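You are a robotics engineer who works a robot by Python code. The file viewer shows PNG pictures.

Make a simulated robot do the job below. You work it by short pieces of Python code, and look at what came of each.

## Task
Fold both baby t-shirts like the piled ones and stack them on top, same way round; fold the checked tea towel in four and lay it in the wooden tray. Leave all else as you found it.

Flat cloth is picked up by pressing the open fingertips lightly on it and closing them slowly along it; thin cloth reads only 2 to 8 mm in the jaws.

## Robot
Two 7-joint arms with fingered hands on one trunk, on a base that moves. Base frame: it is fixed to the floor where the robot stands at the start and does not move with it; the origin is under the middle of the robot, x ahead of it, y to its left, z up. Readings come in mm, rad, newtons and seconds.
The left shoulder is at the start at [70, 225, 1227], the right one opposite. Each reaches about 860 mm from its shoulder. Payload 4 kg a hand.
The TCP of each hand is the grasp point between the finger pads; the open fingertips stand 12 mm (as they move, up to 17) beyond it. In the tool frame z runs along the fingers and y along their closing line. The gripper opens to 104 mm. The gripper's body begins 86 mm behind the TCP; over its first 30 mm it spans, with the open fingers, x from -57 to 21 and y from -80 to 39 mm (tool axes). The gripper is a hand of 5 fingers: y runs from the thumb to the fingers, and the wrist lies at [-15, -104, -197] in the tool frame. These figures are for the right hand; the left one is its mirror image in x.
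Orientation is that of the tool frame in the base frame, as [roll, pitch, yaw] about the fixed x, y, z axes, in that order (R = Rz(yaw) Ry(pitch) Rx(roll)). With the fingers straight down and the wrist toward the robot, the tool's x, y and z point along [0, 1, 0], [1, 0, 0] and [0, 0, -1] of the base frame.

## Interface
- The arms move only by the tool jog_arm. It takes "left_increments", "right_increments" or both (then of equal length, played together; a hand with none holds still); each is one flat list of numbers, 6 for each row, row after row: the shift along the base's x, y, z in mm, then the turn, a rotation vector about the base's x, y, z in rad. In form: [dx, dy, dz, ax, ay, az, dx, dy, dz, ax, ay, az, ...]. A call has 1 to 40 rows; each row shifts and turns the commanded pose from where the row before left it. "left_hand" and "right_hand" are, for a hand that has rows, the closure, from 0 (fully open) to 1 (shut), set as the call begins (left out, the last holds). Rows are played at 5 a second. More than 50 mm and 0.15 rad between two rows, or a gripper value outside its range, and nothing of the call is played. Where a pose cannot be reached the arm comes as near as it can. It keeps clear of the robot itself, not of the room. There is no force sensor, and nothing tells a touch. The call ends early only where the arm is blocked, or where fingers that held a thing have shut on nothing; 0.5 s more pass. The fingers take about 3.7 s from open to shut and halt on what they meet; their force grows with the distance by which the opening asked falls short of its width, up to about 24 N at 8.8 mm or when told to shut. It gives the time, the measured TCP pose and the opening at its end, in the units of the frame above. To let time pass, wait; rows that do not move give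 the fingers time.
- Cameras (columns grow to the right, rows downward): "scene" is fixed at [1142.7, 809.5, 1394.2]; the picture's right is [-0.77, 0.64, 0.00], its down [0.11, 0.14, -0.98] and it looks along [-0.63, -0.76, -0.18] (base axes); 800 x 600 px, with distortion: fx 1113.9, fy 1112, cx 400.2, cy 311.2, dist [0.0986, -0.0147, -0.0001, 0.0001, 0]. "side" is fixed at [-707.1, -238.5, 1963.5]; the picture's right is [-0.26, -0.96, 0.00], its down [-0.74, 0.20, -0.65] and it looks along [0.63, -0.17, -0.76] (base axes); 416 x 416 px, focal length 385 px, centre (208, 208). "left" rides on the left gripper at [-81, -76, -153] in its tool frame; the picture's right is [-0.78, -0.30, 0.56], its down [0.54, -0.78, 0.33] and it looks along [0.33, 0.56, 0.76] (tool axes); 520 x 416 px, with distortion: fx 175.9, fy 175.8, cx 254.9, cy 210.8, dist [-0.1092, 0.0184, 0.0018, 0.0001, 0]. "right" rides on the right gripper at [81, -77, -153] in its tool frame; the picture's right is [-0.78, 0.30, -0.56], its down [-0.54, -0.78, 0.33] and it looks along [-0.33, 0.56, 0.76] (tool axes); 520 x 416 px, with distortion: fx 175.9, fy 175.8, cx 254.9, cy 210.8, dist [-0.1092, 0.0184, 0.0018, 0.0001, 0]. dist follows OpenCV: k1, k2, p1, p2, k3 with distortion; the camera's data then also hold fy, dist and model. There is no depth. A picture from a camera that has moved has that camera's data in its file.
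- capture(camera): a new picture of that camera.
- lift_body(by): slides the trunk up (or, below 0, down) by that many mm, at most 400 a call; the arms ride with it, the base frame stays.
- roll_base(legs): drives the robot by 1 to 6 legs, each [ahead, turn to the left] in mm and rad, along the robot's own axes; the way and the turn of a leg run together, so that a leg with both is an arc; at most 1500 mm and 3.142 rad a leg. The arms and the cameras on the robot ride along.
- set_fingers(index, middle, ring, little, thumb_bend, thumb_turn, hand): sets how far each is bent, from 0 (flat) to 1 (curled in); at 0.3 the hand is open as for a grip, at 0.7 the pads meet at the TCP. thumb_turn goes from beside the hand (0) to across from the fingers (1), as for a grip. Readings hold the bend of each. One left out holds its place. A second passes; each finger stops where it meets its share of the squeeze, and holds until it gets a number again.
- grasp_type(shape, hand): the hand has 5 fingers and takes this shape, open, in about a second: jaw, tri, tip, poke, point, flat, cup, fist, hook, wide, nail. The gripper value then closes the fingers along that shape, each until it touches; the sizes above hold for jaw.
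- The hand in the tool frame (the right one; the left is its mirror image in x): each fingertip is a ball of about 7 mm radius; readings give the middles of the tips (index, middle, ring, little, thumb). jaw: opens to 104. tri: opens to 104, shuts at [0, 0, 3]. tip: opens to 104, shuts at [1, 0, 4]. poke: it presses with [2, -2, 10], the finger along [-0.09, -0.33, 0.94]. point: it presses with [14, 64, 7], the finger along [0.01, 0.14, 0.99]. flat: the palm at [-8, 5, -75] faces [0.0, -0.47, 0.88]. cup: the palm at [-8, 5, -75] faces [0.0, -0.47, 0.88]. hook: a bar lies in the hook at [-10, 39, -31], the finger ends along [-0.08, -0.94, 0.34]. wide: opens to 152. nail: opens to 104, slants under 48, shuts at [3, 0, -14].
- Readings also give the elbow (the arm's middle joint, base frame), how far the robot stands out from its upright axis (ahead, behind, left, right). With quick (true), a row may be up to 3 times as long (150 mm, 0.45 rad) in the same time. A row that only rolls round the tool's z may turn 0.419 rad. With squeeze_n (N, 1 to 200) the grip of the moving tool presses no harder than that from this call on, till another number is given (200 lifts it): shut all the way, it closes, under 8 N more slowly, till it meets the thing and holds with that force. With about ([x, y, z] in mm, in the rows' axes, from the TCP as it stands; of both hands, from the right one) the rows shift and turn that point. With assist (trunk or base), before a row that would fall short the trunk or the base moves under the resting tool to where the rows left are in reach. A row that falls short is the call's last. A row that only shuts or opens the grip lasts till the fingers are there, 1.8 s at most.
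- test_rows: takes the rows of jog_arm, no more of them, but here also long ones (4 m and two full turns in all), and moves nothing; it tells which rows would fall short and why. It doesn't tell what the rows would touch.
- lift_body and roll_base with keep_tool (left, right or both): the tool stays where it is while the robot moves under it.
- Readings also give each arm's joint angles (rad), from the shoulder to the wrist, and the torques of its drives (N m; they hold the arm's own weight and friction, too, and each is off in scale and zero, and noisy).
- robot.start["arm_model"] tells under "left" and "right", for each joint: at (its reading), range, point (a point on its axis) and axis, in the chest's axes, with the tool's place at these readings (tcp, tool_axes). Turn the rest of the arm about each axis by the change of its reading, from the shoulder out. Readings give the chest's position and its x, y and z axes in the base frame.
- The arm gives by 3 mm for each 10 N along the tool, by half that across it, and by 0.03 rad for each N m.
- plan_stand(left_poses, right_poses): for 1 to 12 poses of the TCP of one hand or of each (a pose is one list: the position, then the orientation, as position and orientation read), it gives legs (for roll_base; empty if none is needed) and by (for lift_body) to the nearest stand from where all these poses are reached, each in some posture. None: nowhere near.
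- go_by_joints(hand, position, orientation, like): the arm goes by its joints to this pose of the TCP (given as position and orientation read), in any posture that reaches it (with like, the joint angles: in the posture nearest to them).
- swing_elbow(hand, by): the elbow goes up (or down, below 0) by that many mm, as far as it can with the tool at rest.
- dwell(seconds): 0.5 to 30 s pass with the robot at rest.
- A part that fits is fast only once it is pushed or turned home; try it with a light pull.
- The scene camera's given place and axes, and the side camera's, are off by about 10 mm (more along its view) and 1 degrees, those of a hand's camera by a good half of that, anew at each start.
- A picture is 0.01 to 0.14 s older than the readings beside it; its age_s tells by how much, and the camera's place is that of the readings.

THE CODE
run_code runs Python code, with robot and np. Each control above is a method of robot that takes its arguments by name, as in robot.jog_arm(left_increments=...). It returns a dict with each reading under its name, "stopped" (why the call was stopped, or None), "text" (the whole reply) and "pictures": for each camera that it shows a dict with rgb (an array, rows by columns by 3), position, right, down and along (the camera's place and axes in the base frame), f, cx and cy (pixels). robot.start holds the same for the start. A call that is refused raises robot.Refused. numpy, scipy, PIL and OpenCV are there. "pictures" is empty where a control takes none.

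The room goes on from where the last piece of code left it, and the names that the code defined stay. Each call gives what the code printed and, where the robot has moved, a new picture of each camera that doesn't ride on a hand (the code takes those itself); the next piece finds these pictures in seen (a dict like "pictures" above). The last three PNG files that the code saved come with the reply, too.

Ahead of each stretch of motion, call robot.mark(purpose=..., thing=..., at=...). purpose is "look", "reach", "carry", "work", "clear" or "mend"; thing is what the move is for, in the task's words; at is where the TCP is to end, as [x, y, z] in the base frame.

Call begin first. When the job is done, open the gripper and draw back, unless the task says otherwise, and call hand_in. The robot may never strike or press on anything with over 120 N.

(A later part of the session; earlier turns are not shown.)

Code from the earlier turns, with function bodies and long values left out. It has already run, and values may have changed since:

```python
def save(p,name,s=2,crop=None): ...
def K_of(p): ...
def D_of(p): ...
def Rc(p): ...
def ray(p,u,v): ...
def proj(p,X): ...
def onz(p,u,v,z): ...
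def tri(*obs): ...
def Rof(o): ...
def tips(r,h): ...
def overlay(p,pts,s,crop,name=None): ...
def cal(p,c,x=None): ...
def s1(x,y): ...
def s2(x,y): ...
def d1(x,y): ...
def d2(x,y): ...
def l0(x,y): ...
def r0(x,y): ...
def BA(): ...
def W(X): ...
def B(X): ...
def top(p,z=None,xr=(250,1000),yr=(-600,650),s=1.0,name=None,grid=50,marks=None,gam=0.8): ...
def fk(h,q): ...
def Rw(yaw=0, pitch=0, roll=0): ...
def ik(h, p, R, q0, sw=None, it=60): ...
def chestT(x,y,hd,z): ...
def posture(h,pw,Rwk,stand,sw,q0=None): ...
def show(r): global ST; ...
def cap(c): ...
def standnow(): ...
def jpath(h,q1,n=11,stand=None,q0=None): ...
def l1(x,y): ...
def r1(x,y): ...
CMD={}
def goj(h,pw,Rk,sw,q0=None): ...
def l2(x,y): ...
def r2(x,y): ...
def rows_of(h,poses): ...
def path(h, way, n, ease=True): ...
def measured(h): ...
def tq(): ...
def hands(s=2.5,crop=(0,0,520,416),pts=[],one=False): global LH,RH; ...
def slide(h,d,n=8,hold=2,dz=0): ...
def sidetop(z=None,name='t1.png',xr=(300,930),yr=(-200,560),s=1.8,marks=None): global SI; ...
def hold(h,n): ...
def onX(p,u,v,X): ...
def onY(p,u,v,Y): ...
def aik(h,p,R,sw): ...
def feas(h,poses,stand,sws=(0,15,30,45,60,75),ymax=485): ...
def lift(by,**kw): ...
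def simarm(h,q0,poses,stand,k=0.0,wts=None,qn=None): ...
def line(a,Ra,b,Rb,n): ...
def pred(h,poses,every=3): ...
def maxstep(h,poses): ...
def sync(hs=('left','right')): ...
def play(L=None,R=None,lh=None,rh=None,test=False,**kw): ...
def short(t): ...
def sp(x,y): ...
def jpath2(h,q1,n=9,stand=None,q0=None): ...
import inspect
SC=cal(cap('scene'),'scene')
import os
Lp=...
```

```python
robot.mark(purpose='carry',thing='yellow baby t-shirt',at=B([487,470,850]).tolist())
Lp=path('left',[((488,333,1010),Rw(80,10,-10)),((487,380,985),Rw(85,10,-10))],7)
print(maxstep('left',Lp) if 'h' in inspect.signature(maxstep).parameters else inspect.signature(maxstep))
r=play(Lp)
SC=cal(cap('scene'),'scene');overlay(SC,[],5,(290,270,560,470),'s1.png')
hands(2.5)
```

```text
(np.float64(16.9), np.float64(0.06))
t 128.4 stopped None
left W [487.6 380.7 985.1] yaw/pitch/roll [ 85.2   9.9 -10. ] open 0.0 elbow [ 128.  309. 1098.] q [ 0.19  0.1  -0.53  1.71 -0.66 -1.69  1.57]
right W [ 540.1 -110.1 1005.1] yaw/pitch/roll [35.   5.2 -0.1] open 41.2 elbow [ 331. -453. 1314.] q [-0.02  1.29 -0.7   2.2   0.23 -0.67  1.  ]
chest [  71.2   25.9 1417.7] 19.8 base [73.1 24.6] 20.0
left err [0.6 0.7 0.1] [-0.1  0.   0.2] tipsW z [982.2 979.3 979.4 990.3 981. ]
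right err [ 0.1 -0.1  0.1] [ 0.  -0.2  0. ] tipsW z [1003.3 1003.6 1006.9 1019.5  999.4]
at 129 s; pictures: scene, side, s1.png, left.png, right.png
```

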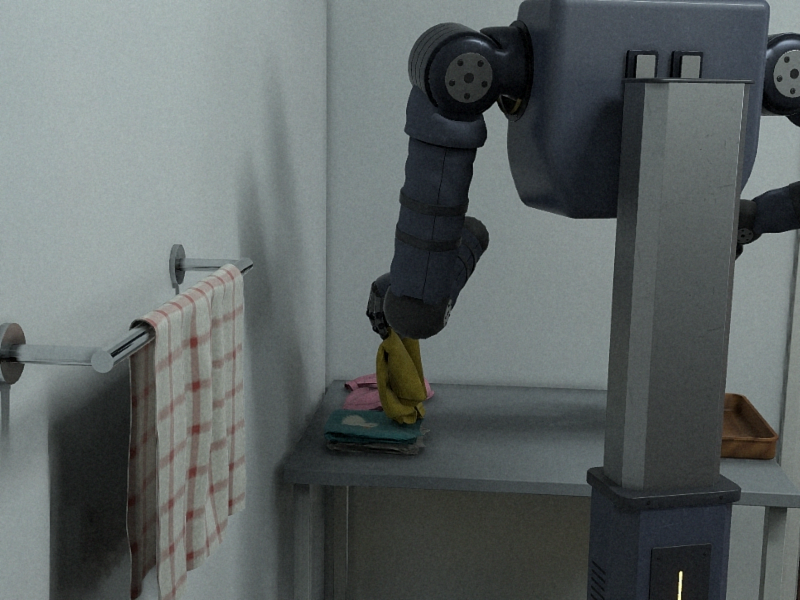

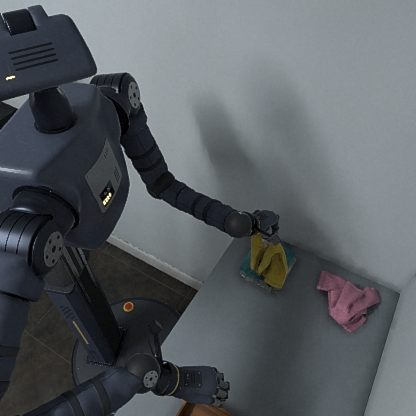

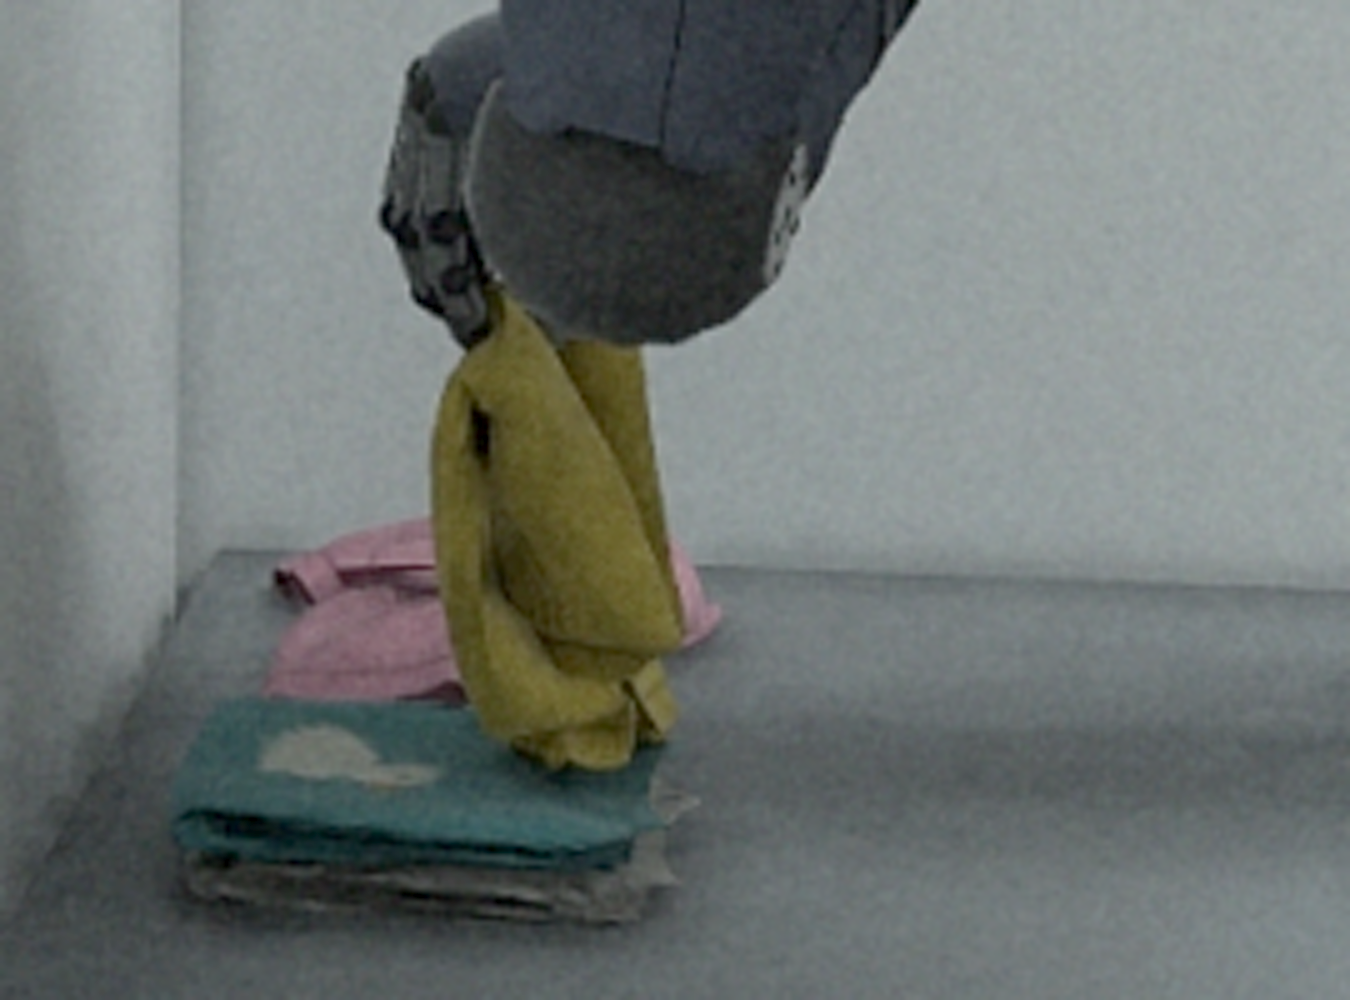

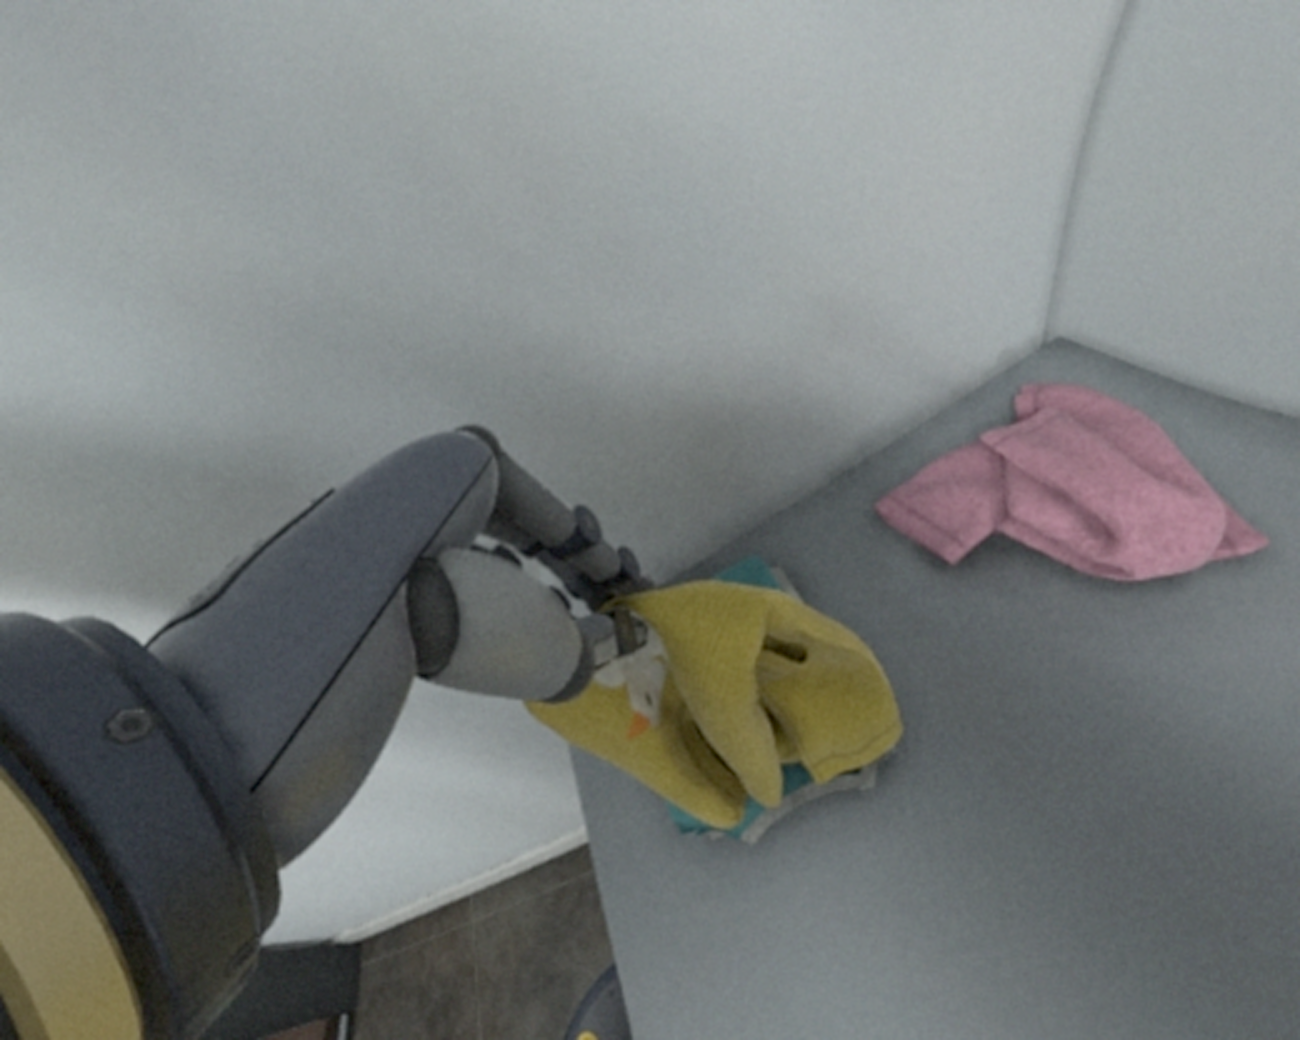

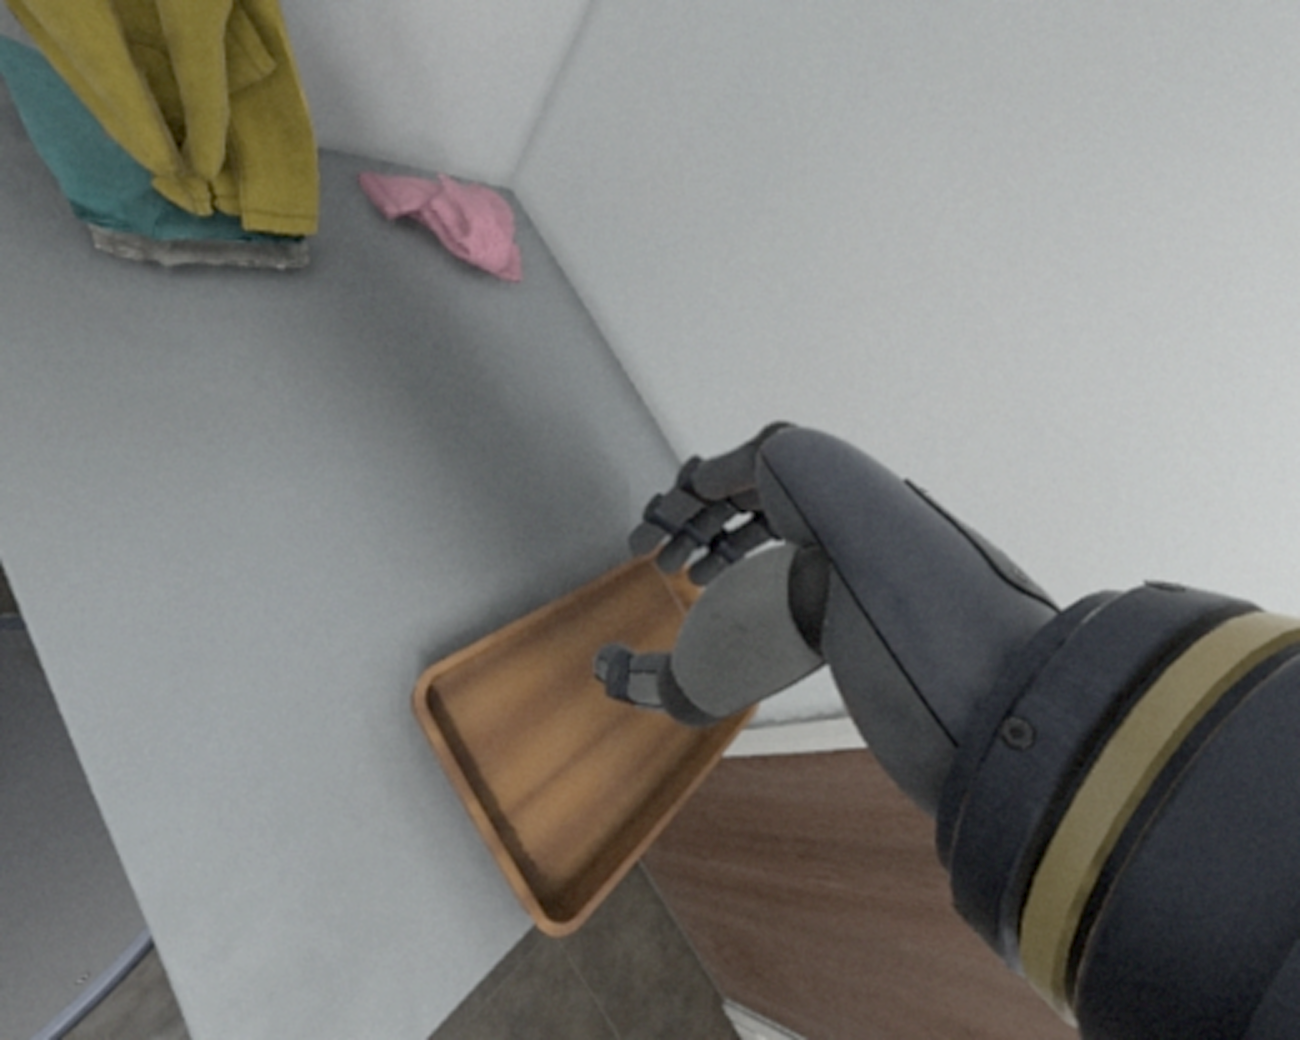

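```python
Lp=path('left',[((485,420,955),Rw(88,12,-8)),((483,455,912),Rw(90,15,-5))],7)
r=play(Lp)
SC=cal(cap('scene'),'scene');overlay(SC,[],5,(290,270,560,470),'s1.png')
hands(2.5)
sidetop(830,xr=(350,650),yr=(230,560),s=3)
os.remove('right.png');overlay(RH,[],6,(0,0,200,140),'s2.png')
```

```text
t 131.0 stopped None
left W [483.  455.2 911.3] yaw/pitch/roll [90.2 14.9 -5. ] open 0.0 elbow [ 143.  324. 1104.] q [ 0.25  0.12 -0.46  1.36 -0.7  -1.54  1.7 ]
right W [ 540.2 -110.2 1005.1] yaw/pitch/roll [35.1  5.2 -0.1] open 41.2 elbow [ 331. -453. 1314.] q [-0.02  1.29 -0.7   2.2   0.23 -0.67  1.  ]
chest [  71.2   25.8 1417.8] 19.8 base [73.1 24.6] 19.9
left err [ 0.   0.2 -0.7] [-0.1  0.   0.2] tipsW z [908.4 906.2 909.1 920.4 906.8]
right err [ 0.2 -0.2  0.1] [ 0.  -0.2  0.1] tipsW z [1003.3 1003.6 1006.9 1019.5  999.4]
at 131 s; pictures: scene, side, left.png, t1.png, s2.png
```

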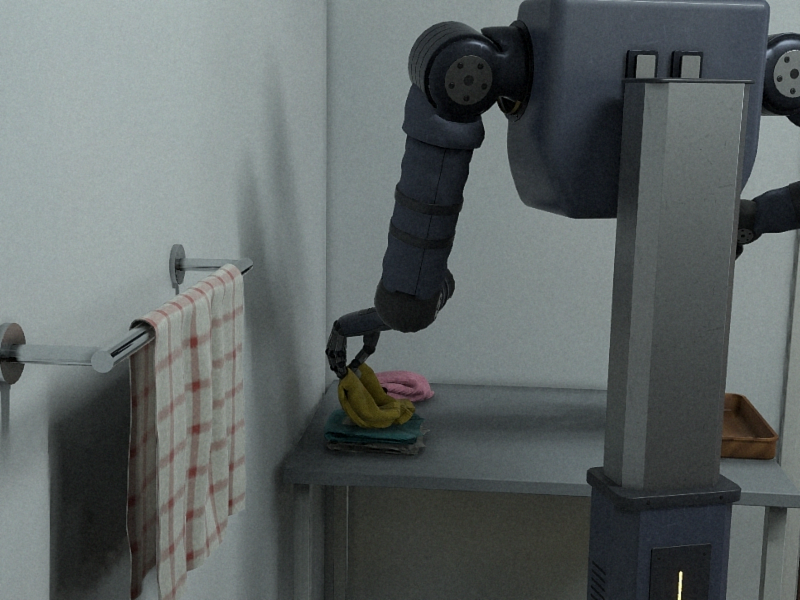

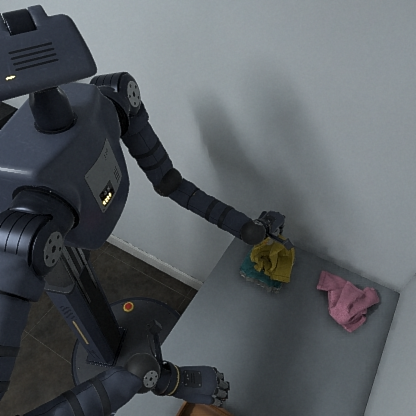

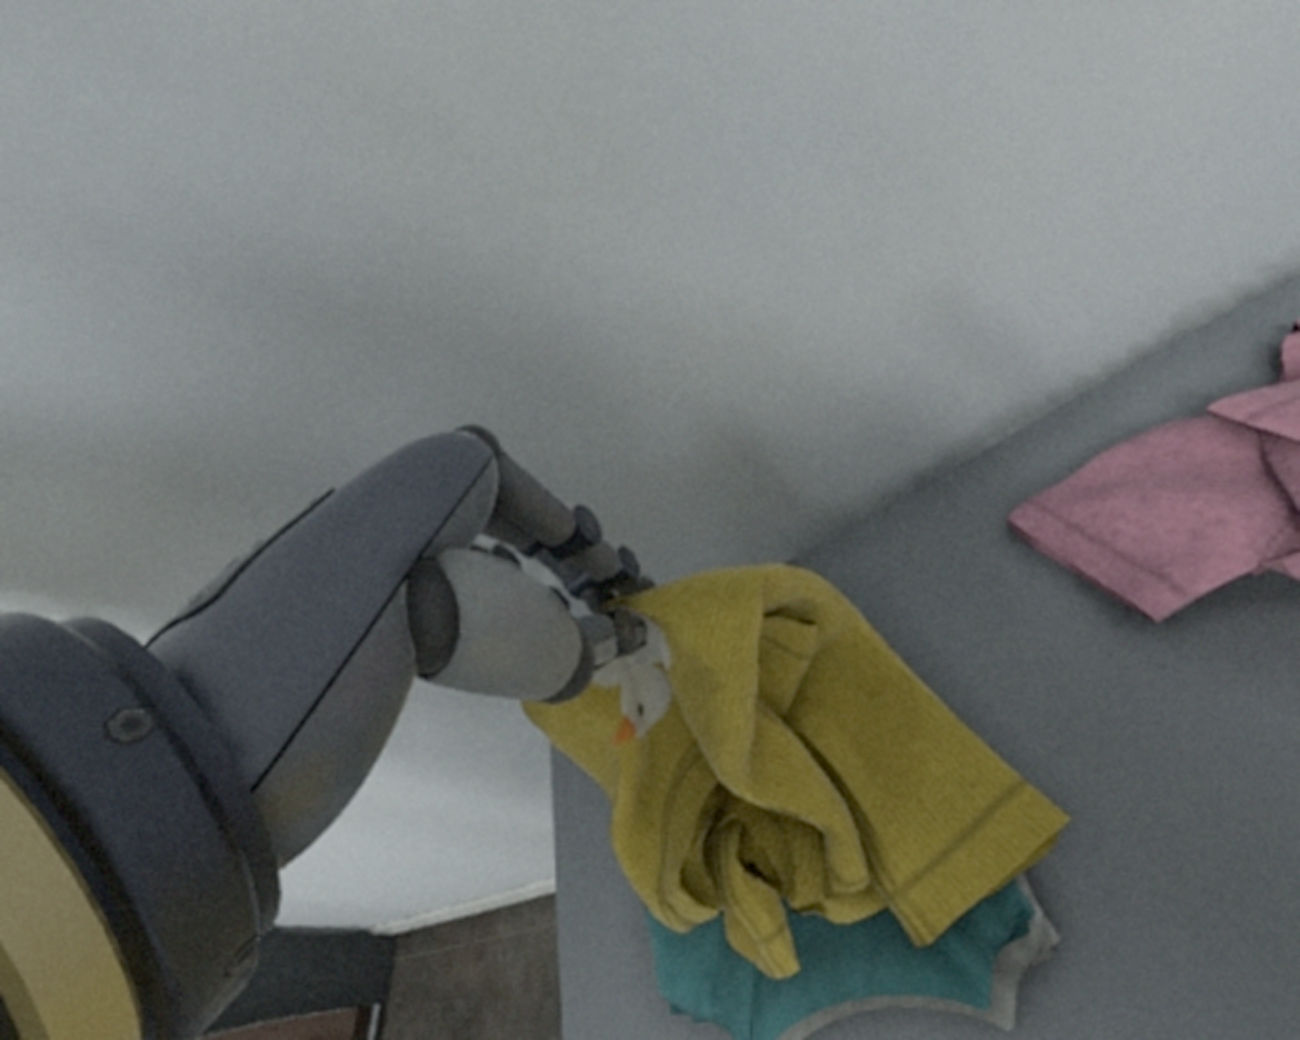

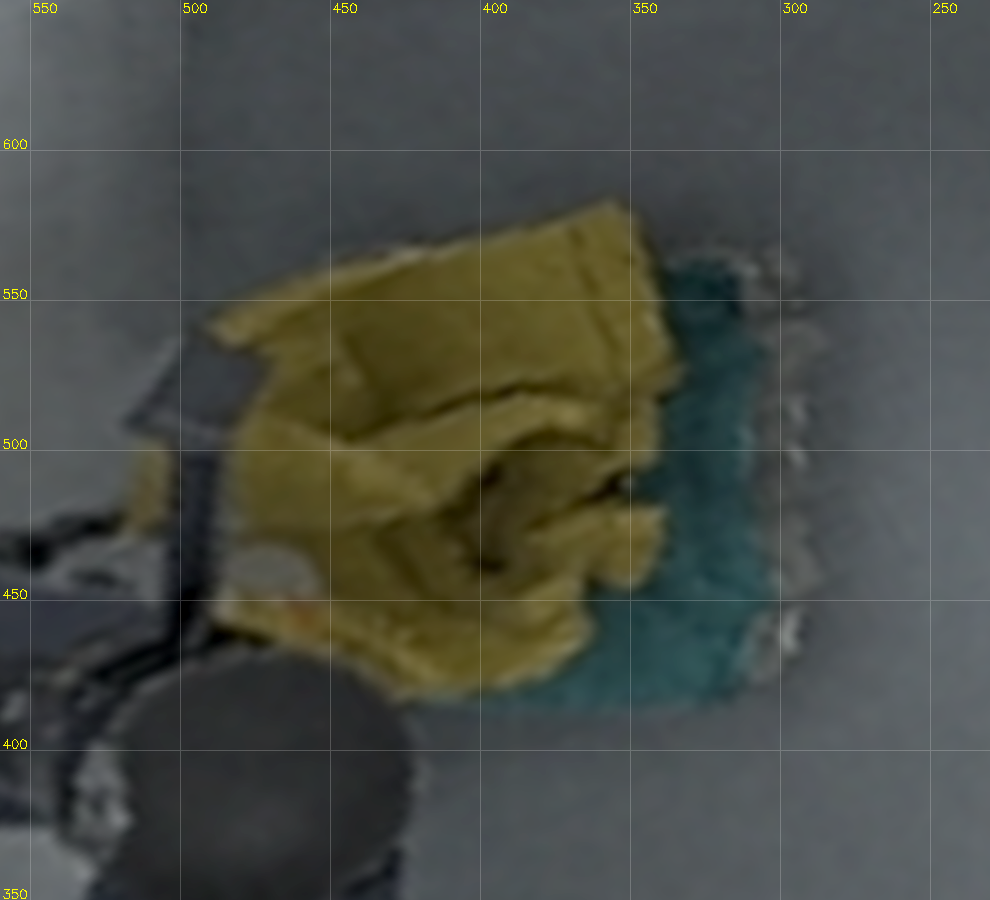

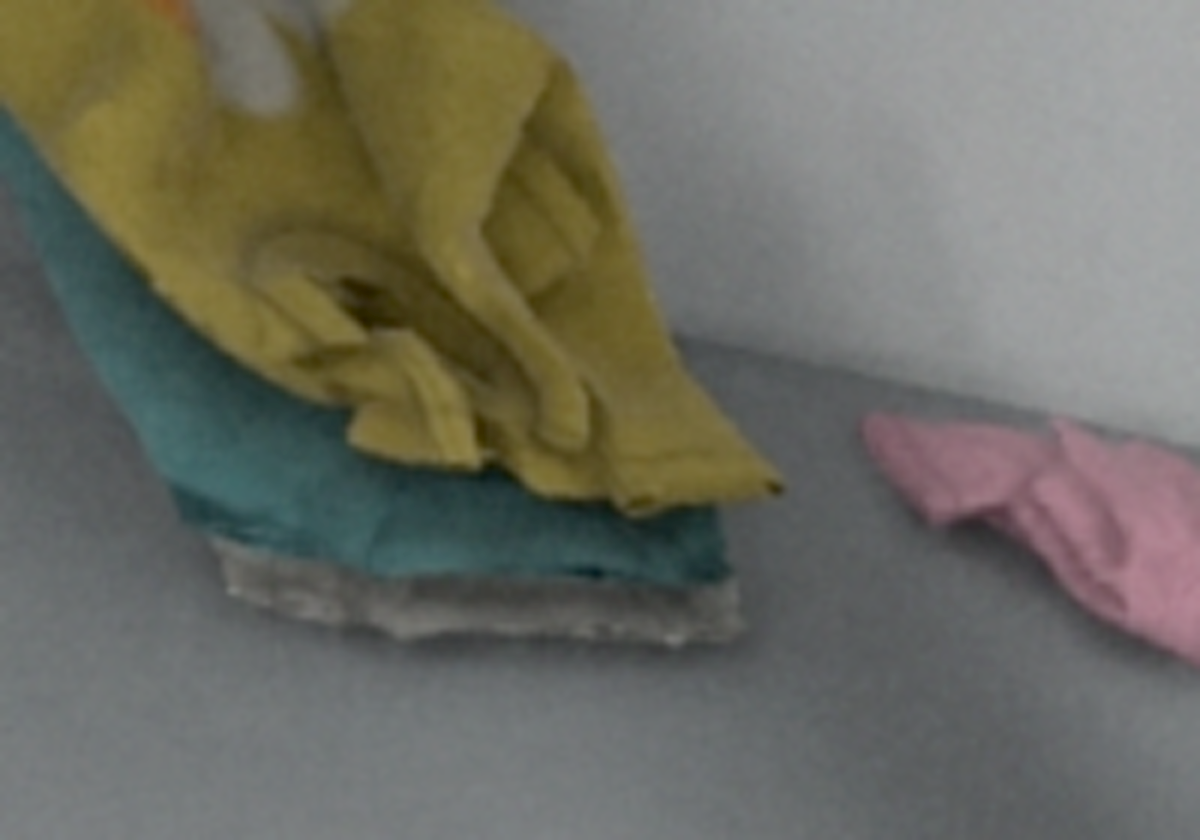

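```python
RL=Rw(82,10,-15);RR=Rw(98,10,20)
PL=[((430,240,795),RL),((430,250,1020),RL),((430,350,1010),RL),((430,478,845),RL)]
PR=[((544,240,795),RR),((544,250,1020),RR),((544,350,1010),RR),((544,478,845),RR)]
for st in [(73,25,20,1418),(73,25,45,1350),(100,80,45,1350),(100,100,60,1350),(100,100,60,1280),(130,60,45,1350),(130,60,60,1350),(130,120,60,1400),(150,100,70,1350),(150,50,55,1300)]:
    print(st,'L',feas('left',PL,st),' R',feas('right',PR,st))
overlay(SI,[],3,(0,200,300,416),'s2.png');None
```

```text
(73, 25, 20, 1418) L oXXXXX oXXo.. XXXXoo XXXXXX  R ...... XXXXXX ooXXXX ......
(73, 25, 45, 1350) L ..oXXX ..oo.. .XXXoo oXXXXX  R XXXXXX XXXXXX XXXXXX ......
(100, 80, 45, 1350) L ..ooXX ..oo.. .oXo.. oXXXXX  R XXXXXX XXXXXX XXXXXX XXXXXX
(100, 100, 60, 1350) L ....oo .....o ..ooXo .oXXXX  R XXXXXX XXXXXX XXXXXX XXXXXX
(100, 100, 60, 1280) L ....oo ...... ...o.. .oXXXX  R XXXXXX oXXXXo XXXXXX XXXXXX
(130, 60, 45, 1350) L ..oXXX .ooo.. .XXo.. XXXXXX  R XXXXXX XXXXXX XXXXXX XXXXXX
(130, 60, 60, 1350) L ..ooXX ...ooo .oXXXo .XXXXX  R XXXXXX XXXXXX XXXXXX XXXXXX
(130, 120, 60, 1400) L .....o ...ooo ..oXXX .oXXXX  R XXXXX. XXXXXX XXXXXX XXXXXX
(150, 100, 70, 1350) L ...ooX ....oo ..ooXX .oXXXX  R XXXXXX XXXo.. XXXXXX XXXXXX
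(150, 50, 55, 1300) L ..oXXX ..oo.. .oXo.. oXXXXX  R XXXXXX XXXXXX XXXXXX XXXXXX
at 131 s; pictures: s2.png
```

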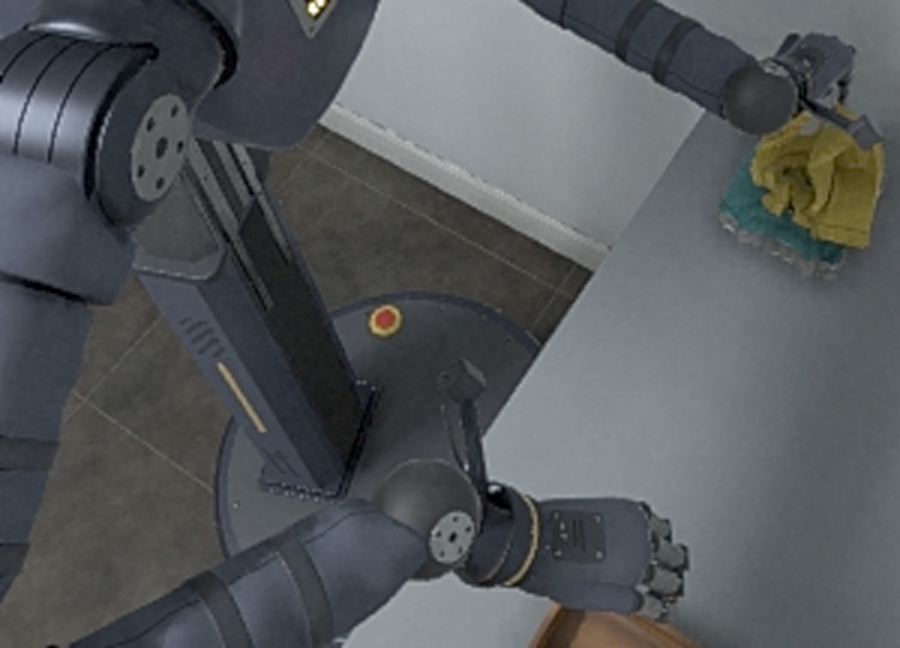

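```python
for RLk in [(80,10,-5),(75,20,-5),(80,20,-10),(70,10,-10),(80,25,0)]:
  RL=Rw(*RLk);RR=Rw(95,15,28)
  PL=[((470,230,795),RL),((450,270,1020),RL),((430,350,1010),RL),((430,478,845),RL)]
  PR=[((584,230,795),RR),((564,270,1020),RR),((544,350,1010),RR),((544,478,845),RR)]
  print(RLk)
  for st in [(130,60,30,1400),(130,60,40,1400),(130,100,30,1400),(130,100,40,1420),(160,60,30,1400),(160,40,40,1400),(110,100,35,1350),(160,100,25,1400)]:
    print('  ',st,'L',feas('left',PL,st),' R',feas('right',PR,st))
```

```text
(80, 10, -5)
   (130, 60, 30, 1400) L ..oXXX .oo... oXXo.. XXXXXX  R ...... XXXXXX XXXXXX ......
   (130, 60, 40, 1400) L ...ooX .oXo.. oXXo.. XXXXXX  R XXXXXX XXXXXX XXXXXX ......
   (130, 100, 30, 1400) L ...oXX .oo... oXX... XXXXXw  R XXXXXX XXXXXX XXXXXX ......
   (130, 100, 40, 1420) L ...... ..oo.. .oXXo. oXXXXX  R XXXXXX XXXXXX XXXXXX ......
   (160, 60, 30, 1400) L .oXXXX .Xo... oXXo.. XXXXXw  R XXXXXX XXXXXX XXXXXX ......
   (160, 40, 40, 1400) L ..oXXX .oXo.. oXXo.. XXXXXX  R XXXXXX XXXXXX XXXXXX ......
   (110, 100, 35, 1350) L ...ooo ...... .Xo... XXXXXw  R XXXXXX XXXXXX XXXXXX ......
   (160, 100, 25, 1400) L ..oXXX .oo... oXo... XXXXXw  R XXXXXX XXXXXX XXXXXX ......
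(75, 20, -5)
   (130, 60, 30, 1400) L ..ooXX .oXo.. oXXX.. XXXXXX  R ...... XXXXXX XXXXXX ......
   (130, 60, 40, 1400) L ....oo .oXXo. .XXXo. XXXXXX  R XXXXXX XXXXXX XXXXXX ......
   (130, 100, 30, 1400) L ...ooo .oXo.. oXXX.. XXXXXX  R XXXXXX XXXXXX XXXXXX ......
   (130, 100, 40, 1420) L ...... ..oXo. .oXXX. oXXXXX  R XXXXXX XXXXXX XXXXXX ......
   (160, 60, 30, 1400) L ..oXXX .oXo.. oXXX.. XXXXXX  R XXXXXX XXXXXX XXXXXX ......
   (160, 40, 40, 1400) L ..ooXX .oXXo. oXXXo. XXXXXX  R XXXXXX XXXXXX XXXXXX ......
   (110, 100, 35, 1350) L ....oo ..oo.. .oXo.. XXXXXX  R XXXXXX XXXXXX XXXXXX ......
   (160, 100, 25, 1400) L ..oXXX .oXo.. oXXo.. XXXXXw  R XXXXXX XXXXXX XXXXXX ......
(80, 20, -10)
   (130, 60, 30, 1400) L ..ooXX .oXo.. oXXX.. XXXXXX  R ...... XXXXXX XXXXXX ......
   (130, 60, 40, 1400) L ....oo .oXXo. .XXXo. XXXXXX  R XXXXXX XXXXXX XXXXXX ......
   (130, 100, 30, 1400) L ...ooo .oXo.. oXXX.. XXXXXX  R XXXXXX XXXXXX XXXXXX ......
   (130, 100, 40, 1420) L ...... ..oXo. .oXXX. oXXXXX  R XXXXXX XXXXXX XXXXXX ......
   (160, 60, 30, 1400) L ..oXXX .oXo.. oXXX.. XXXXXX  R XXXXXX XXXXXX XXXXXX ......
   (160, 40, 40, 1400) L ..ooXX .oXXo. oXXXX. XXXXXX  R XXXXXX XXXXXX XXXXXX ......
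   (110, 100, 35, 1350) L ....oo ..oo.. .oXo.. XXXXXX  R XXXXXX XXXXXX XXXXXX ......
   (160, 100, 25, 1400) L ..oXXX .oXo.. oXXo.. XXXXXw  R XXXXXX XXXXXX XXXXXX ......
(70, 10, -10)
   (130, 60, 30, 1400) L .oXXXX oXXX.. XXXXoo XXXXXw  R ...... XXXXXX XXXXXX ......
   (130, 60, 40, 1400) L ..oXXX .oXXo. oXXXXo XXXXXX  R XXXXXX XXXXXX XXXXXX ......
   (130, 100, 30, 1400) L ..oXXX .oXX.. oXXXo. XXXXXw  R XXXXXX XXXXXX XXXXXX ......
   (130, 100, 40, 1420) L ...ooX .oXXXo oXXXXo XXXXXX  R XXXXXX XXXXXX XXXXXX ......
   (160, 60, 30, 1400) L .oXXXX oXXX.. XXXXoo XXXXXw  R XXXXXX XXXXXX XXXXXX ......
   (160, 40, 40, 1400) L .oXXXX .XXXo. oXXXXX XXXXXX  R XXXXXX XXXXXX XXXXXX ......
   (110, 100, 35, 1350) L ..oXXX .oXo.. oXXo.. XXXXXw  R XXXXXX XXXXXX XXXXXX ......
   (160, 100, 25, 1400) L .oXXXX oXXo.. XXXXo. XXXXww  R XXXXXX XXXXXX XXXXXX ......
(80, 25, 0)
   (130, 60, 30, 1400) L .....o .oX... oXXo.. XXXXXX  R ...... XXXXXX XXXXXX ......
   (130, 60, 40, 1400) L ...... ..oo.. .oXX.. oXXXXX  R XXXXXX XXXXXX XXXXXX ......
   (130, 100, 30, 1400) L ...... ..o... .oXo.. XXXXXX  R XXXXXX XXXXXX XXXXXX ......
   (130, 100, 40, 1420) L ...... ...o.. .oXXo. oXXXXX  R XXXXXX XXXXXX XXXXXX ......
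   (160, 60, 30, 1400) L ...ooo .oX... oXXo.. XXXXXX  R XXXXXX XXXXXX XXXXXX ......
   (160, 40, 40, 1400) L ....oo .oXX.. .XXXo. XXXXXX  R XXXXXX XXXXXX XXXXXX ......
   (110, 100, 35, 1350) L ...... ...... .oX... oXXXXX  R XXXXXX XXXXXX XXXXXX ......
   (160, 100, 25, 1400) L ....oo .oo... oXX... XXXXXX  R XXXXXX XXXXXX XXXXXX ......
at 131 s; pictures: none, as the robot has not moved
```

```python
def pair(c,ang,half,z):
    n=np.array([np.sin(np.radians(ang)),-np.cos(np.radians(ang))])
    return np.r_[np.array(c)-n*half,z],np.r_[np.array(c)+n*half,z]
keys=[((560,190),50,795,(50,5,-15),(50,5,15)),((540,230),65,1010,(55,15,-12),(60,15,20)),((487,320),90,1020,(65,15,-10),(70,15,25)),((487,400),90,970,(68,15,-10),(72,15,25)),((487,478),90,845,(70,15,-10),(72,15,25))]
PL=[];PR=[]
for c,a,z,l,rr in keys:
    p,q=pair(c,a,57,z);PL.append((p,Rw(*l)));PR.append((q,Rw(*rr)))
    cl=p+Rw(*l)@[-81,-76,-153];cr=q+Rw(*rr)@[81,-77,-153]
    print(p.round(),q.round(),'cams',cl.round(),cr.round(),np.linalg.norm(cl-cr).round())
for st in [(73,25,20,1418),(73,25,20,1350),(73,25,35,1350),(100,60,30,1350),(100,60,30,1400),(130,60,30,1380),(130,60,30,1340),(130,30,35,1350),(110,100,30,1380),(130,0,35,1330),(130,30,25,1330)]:
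    print('  ',st,'L',feas('left',PL,st),' R',feas('right',PR,st))
overlay(SI,[],8,(100,330,240,416),'s2.png');None
```

```text
[516. 227. 795.] [604. 153. 795.] cams [488. 133. 956.] [515. 108. 956.] 37.0
[ 488.  254. 1010.] [ 592.  206. 1010.] cams [ 460.  131. 1151.] [ 512.  115. 1156.] 54.0
[ 430.  320. 1020.] [ 544.  320. 1020.] cams [ 429.  192. 1159.] [ 495.  211. 1167.] 69.0
[430. 400. 970.] [544. 400. 970.] cams [ 436.  272. 1109.] [ 499.  289. 1117.] 66.0
[430. 478. 845.] [544. 478. 845.] cams [440. 351. 984.] [499. 367. 992.] 61.0
   (73, 25, 20, 1418) L oXXXXX oXXXXX XXXXXo XXXXXw XXXXXX  R XXXXXX XXXXXX XXXXXX ooXXXX ......
   (73, 25, 20, 1350) L oXXXXX oXXXXo XXXo.. XXXXXw XXXXXw  R XXXXXX XXXXXX XXXXXX oXXXXX ......
   (73, 25, 35, 1350) L .oXXXX .XXXXX oXXXoo XXXXXX XXXXXX  R XXXXXX XXXXXX XXXXXX XXXXXX ......
   (100, 60, 30, 1350) L .XXXXX .XXXXo oXXo.. XXXXXw XXXXXw  R XXXXXX XXXXXX XXXXXX XXXXXX oXXXXX
   (100, 60, 30, 1400) L .oXXXX .XXXXX oXXXXo XXXXXw XXXXXX  R XXXXXX XXXXXX XXXXXX XXXXXX ......
   (130, 60, 30, 1380) L oXXXXX oXXXXo oXXXo. XXXXXw XXXXXw  R XXXXXX XXXXXX XXXXXX XXXXXX ooXXXX
   (130, 60, 30, 1340) L oXXXXX oXXXoo oXXo.. XXXXXw XXXXXw  R XXXXXX XXXXXX XXXXXX XXXXXX oXXXXX
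   (130, 30, 35, 1350) L oXXXXX oXXXXX oXXXo. XXXXXX XXXXXX  R XXXXXX XXXXXX XXXXXX XXXXXX oXXXXX
   (110, 100, 30, 1380) L .oXXXX .oXXXo oXXXo. XXXXXw XXXXXw  R XXXXXX XXXXXX XXXXXX XXXXXX XXXXXX
   (130, 0, 35, 1330) L oXXXXX oXXXXo XXXXo. XXXXXX XXXXXX  R XXXXXX XXXXXX XXXXXX XXXXXX ooXXXX
   (130, 30, 25, 1330) L oXXXXX oXXXo. XXXo.. XXXXXw XXXXXw  R XXXXXX XXXXXX XXXXXX oXXXXX ......
at 131 s; pictures: s2.png
```

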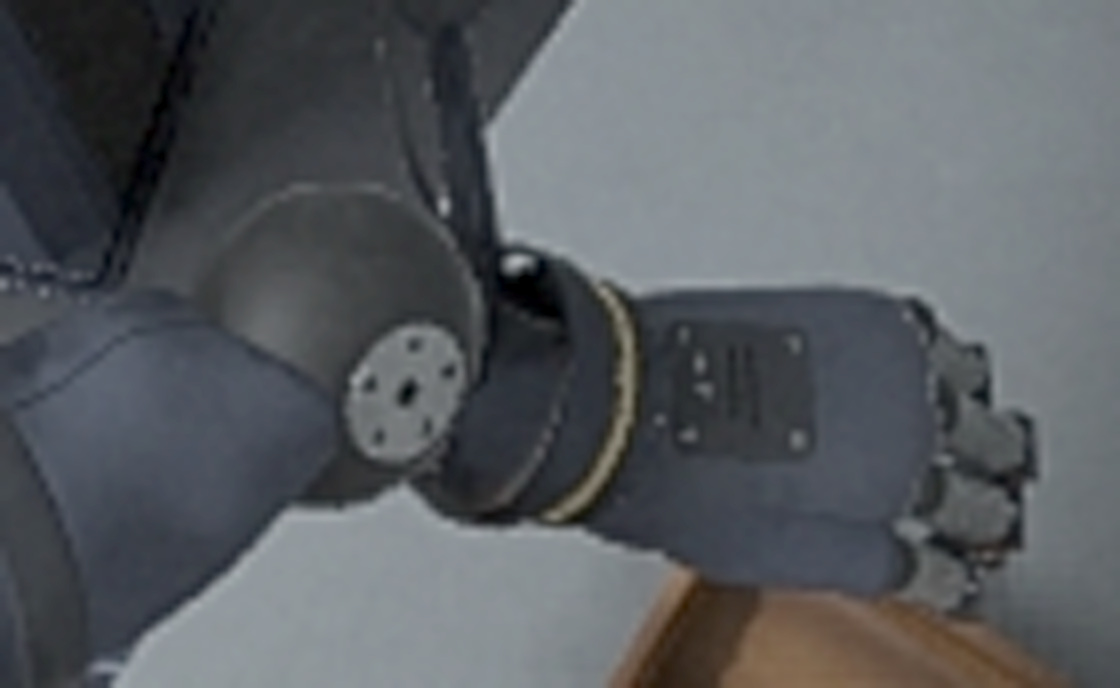

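```python
save=CMD['left']
L1=path('left',[((485,415,985),Rw(84,12,-8)),((492,345,1040),Rw(70,10,-10)),((505,220,1040),Rw(50,10,-8)),((492,95,1000),Rw(36,10,-5))],20)
CMD['left']=L1[-1]
L2=path('left',[((505,100,965),Rw(35,10,-5)),((570,142,890),Rw(35,10,-5)),((640,190,818),Rw(35,10,-3))],14)
CMD['left']=save
print(maxstep('left',L1));pred('left',L1+L2,3)
play(L1,test=True);None
```

```text
(np.float64(27.7), np.float64(0.074))
    left 2 [484. 436. 955.] E [ 130.  326. 1101.] [ 0.21  0.14 -0.47  1.57 -0.66 -1.61  1.59]
    left 5 [ 487.  396. 1007.] E [ 122.  324. 1099.] [ 0.19  0.15 -0.51  1.79 -0.62 -1.68  1.45]
    left 8 [ 494.  331. 1040.] E [ 123.  316. 1098.] [ 0.19  0.13 -0.61  1.93 -0.58 -1.7   1.32]
    left 11 [ 504.  250. 1040.] E [ 132.  295. 1097.] [ 0.2   0.06 -0.76  1.92 -0.59 -1.67  1.25]
    left 14 [ 504.  177. 1034.] E [ 139.  271. 1097.] [ 0.2  -0.01 -0.9   1.87 -0.62 -1.65  1.22]
    left 17 [ 497.  121. 1012.] E [ 139.  250. 1097.] [ 0.18 -0.06 -1.    1.78 -0.65 -1.6   1.24]
    left 20 [495.  96. 989.] E [ 138.  243. 1097.] [ 0.17 -0.08 -1.05  1.7  -0.66 -1.54  1.27]
    left 23 [517. 106. 946.] E [ 146.  249. 1099.] [ 0.2  -0.07 -1.02  1.54 -0.63 -1.4   1.34]
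    left 26 [559. 135. 901.] E [ 173.  256. 1107.] [ 0.29 -0.08 -0.97  1.3  -0.59 -1.22  1.4 ]
    left 29 [601. 163. 858.] E [ 212.  251. 1124.] [ 0.41 -0.14 -0.95  0.97 -0.58 -1.03  1.49]
    left 32 [633. 185. 825.] E [ 257.  232. 1154.] [ 0.55 -0.24 -0.94  0.57 -0.61 -0.84  1.62]
    left 33 [640. 190. 818.] E [ 272.  222. 1167.] [ 0.6  -0.29 -0.94  0.42 -0.64 -0.77  1.68]
every row is in reach
left fingertips at the last pose, as now bent (base frame): [[-292.0, -418.0, 997.0], [-275.0, -421.0, 994.0], [-257.0, -418.0, 998.0], [-241.0, -421.0, 1009.0], [-280.0, -406.0, 997.0]]
at 131 s; pictures: scene, side
```

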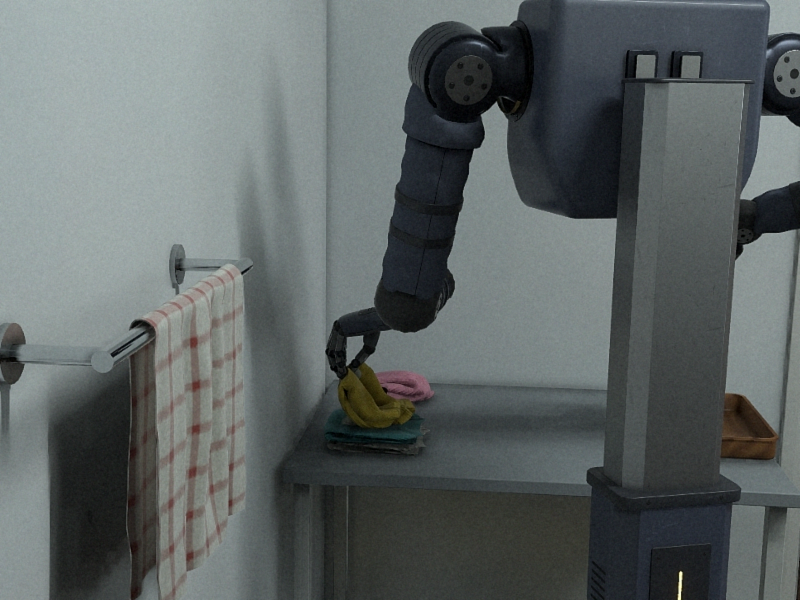

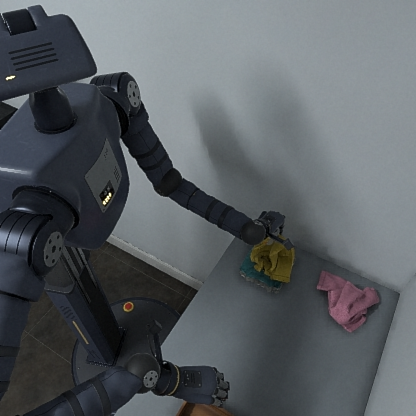

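```python
robot.mark(purpose='mend',thing='yellow baby t-shirt',at=B([640,190,818]).tolist())
L1=path('left',[((485,415,985),Rw(84,12,-8)),((494,345,1040),Rw(66,10,-10)),((512,240,1045),Rw(46,10,-10))],12)
print(maxstep('left',L1))
r=play(L1)
if W(r['left_elbow'])[1]<450 and not r['stopped']:
    L1=path('left',[((500,100,1045),Rw(35,10,-10))],6)
    r=play(L1)
SC=cal(cap('scene'),'scene');overlay(SC,[],4,(290,250,620,470),'s1.png')
hands(2.5)
```

```text
(np.float64(29.2), np.float64(0.099))
t 134.3 stopped None
left W [ 511.9  239.2 1045.3] yaw/pitch/roll [45.8  9.9 -9.8] open 0.0 elbow [ 130.  313. 1099.] q [ 0.21  0.12 -0.77  1.96 -0.48 -1.58  1.18]
right W [ 540.2 -110.3 1005.1] yaw/pitch/roll [35.1  5.2 -0.1] open 41.2 elbow [ 331. -453. 1314.] q [-0.02  1.29 -0.7   2.2   0.23 -0.67  1.  ]
chest [  71.2   25.5 1418. ] 19.8 base [73.1 24.6] 20.0
left err [-0.1 -0.8  0.3] [ 0.1  0.2 -0.1] tipsW z [1042.4 1039.2 1040.7 1050.7 1041.2]
right err [ 0.2 -0.3  0.1] [ 0.  -0.2  0.1] tipsW z [1003.3 1003.6 1006.9 1019.5  999.4]
t 136.1 stopped None
left W [ 500.9  100.3 1044.6] yaw/pitch/roll [35.2 10.1 -9.8] open 0.0 elbow [ 161.  271. 1104.] q [ 0.27 -0.02 -1.08  1.86 -0.53 -1.64  1.28]
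right W [ 540.5 -110.4 1005. ] yaw/pitch/roll [35.1  5.2 -0.1] open 41.2 elbow [ 331. -453. 1314.] q [-0.02  1.29 -0.7   2.19  0.23 -0.67  1.  ]
chest [  71.6   25.4 1418.4] 19.8 base [73.1 24.6] 20.0
left err [ 0.9  0.3 -0.4] [0.2 0.1 0.2] tipsW z [1041.7 1038.5 1040.  1050.  1040.5]
right err [ 0.5 -0.4  0. ] [ 0.  -0.2  0.1] tipsW z [1003.2 1003.5 1006.8 1019.4  999.3]
at 137 s; pictures: scene, side, s1.png, left.png, right.png
```

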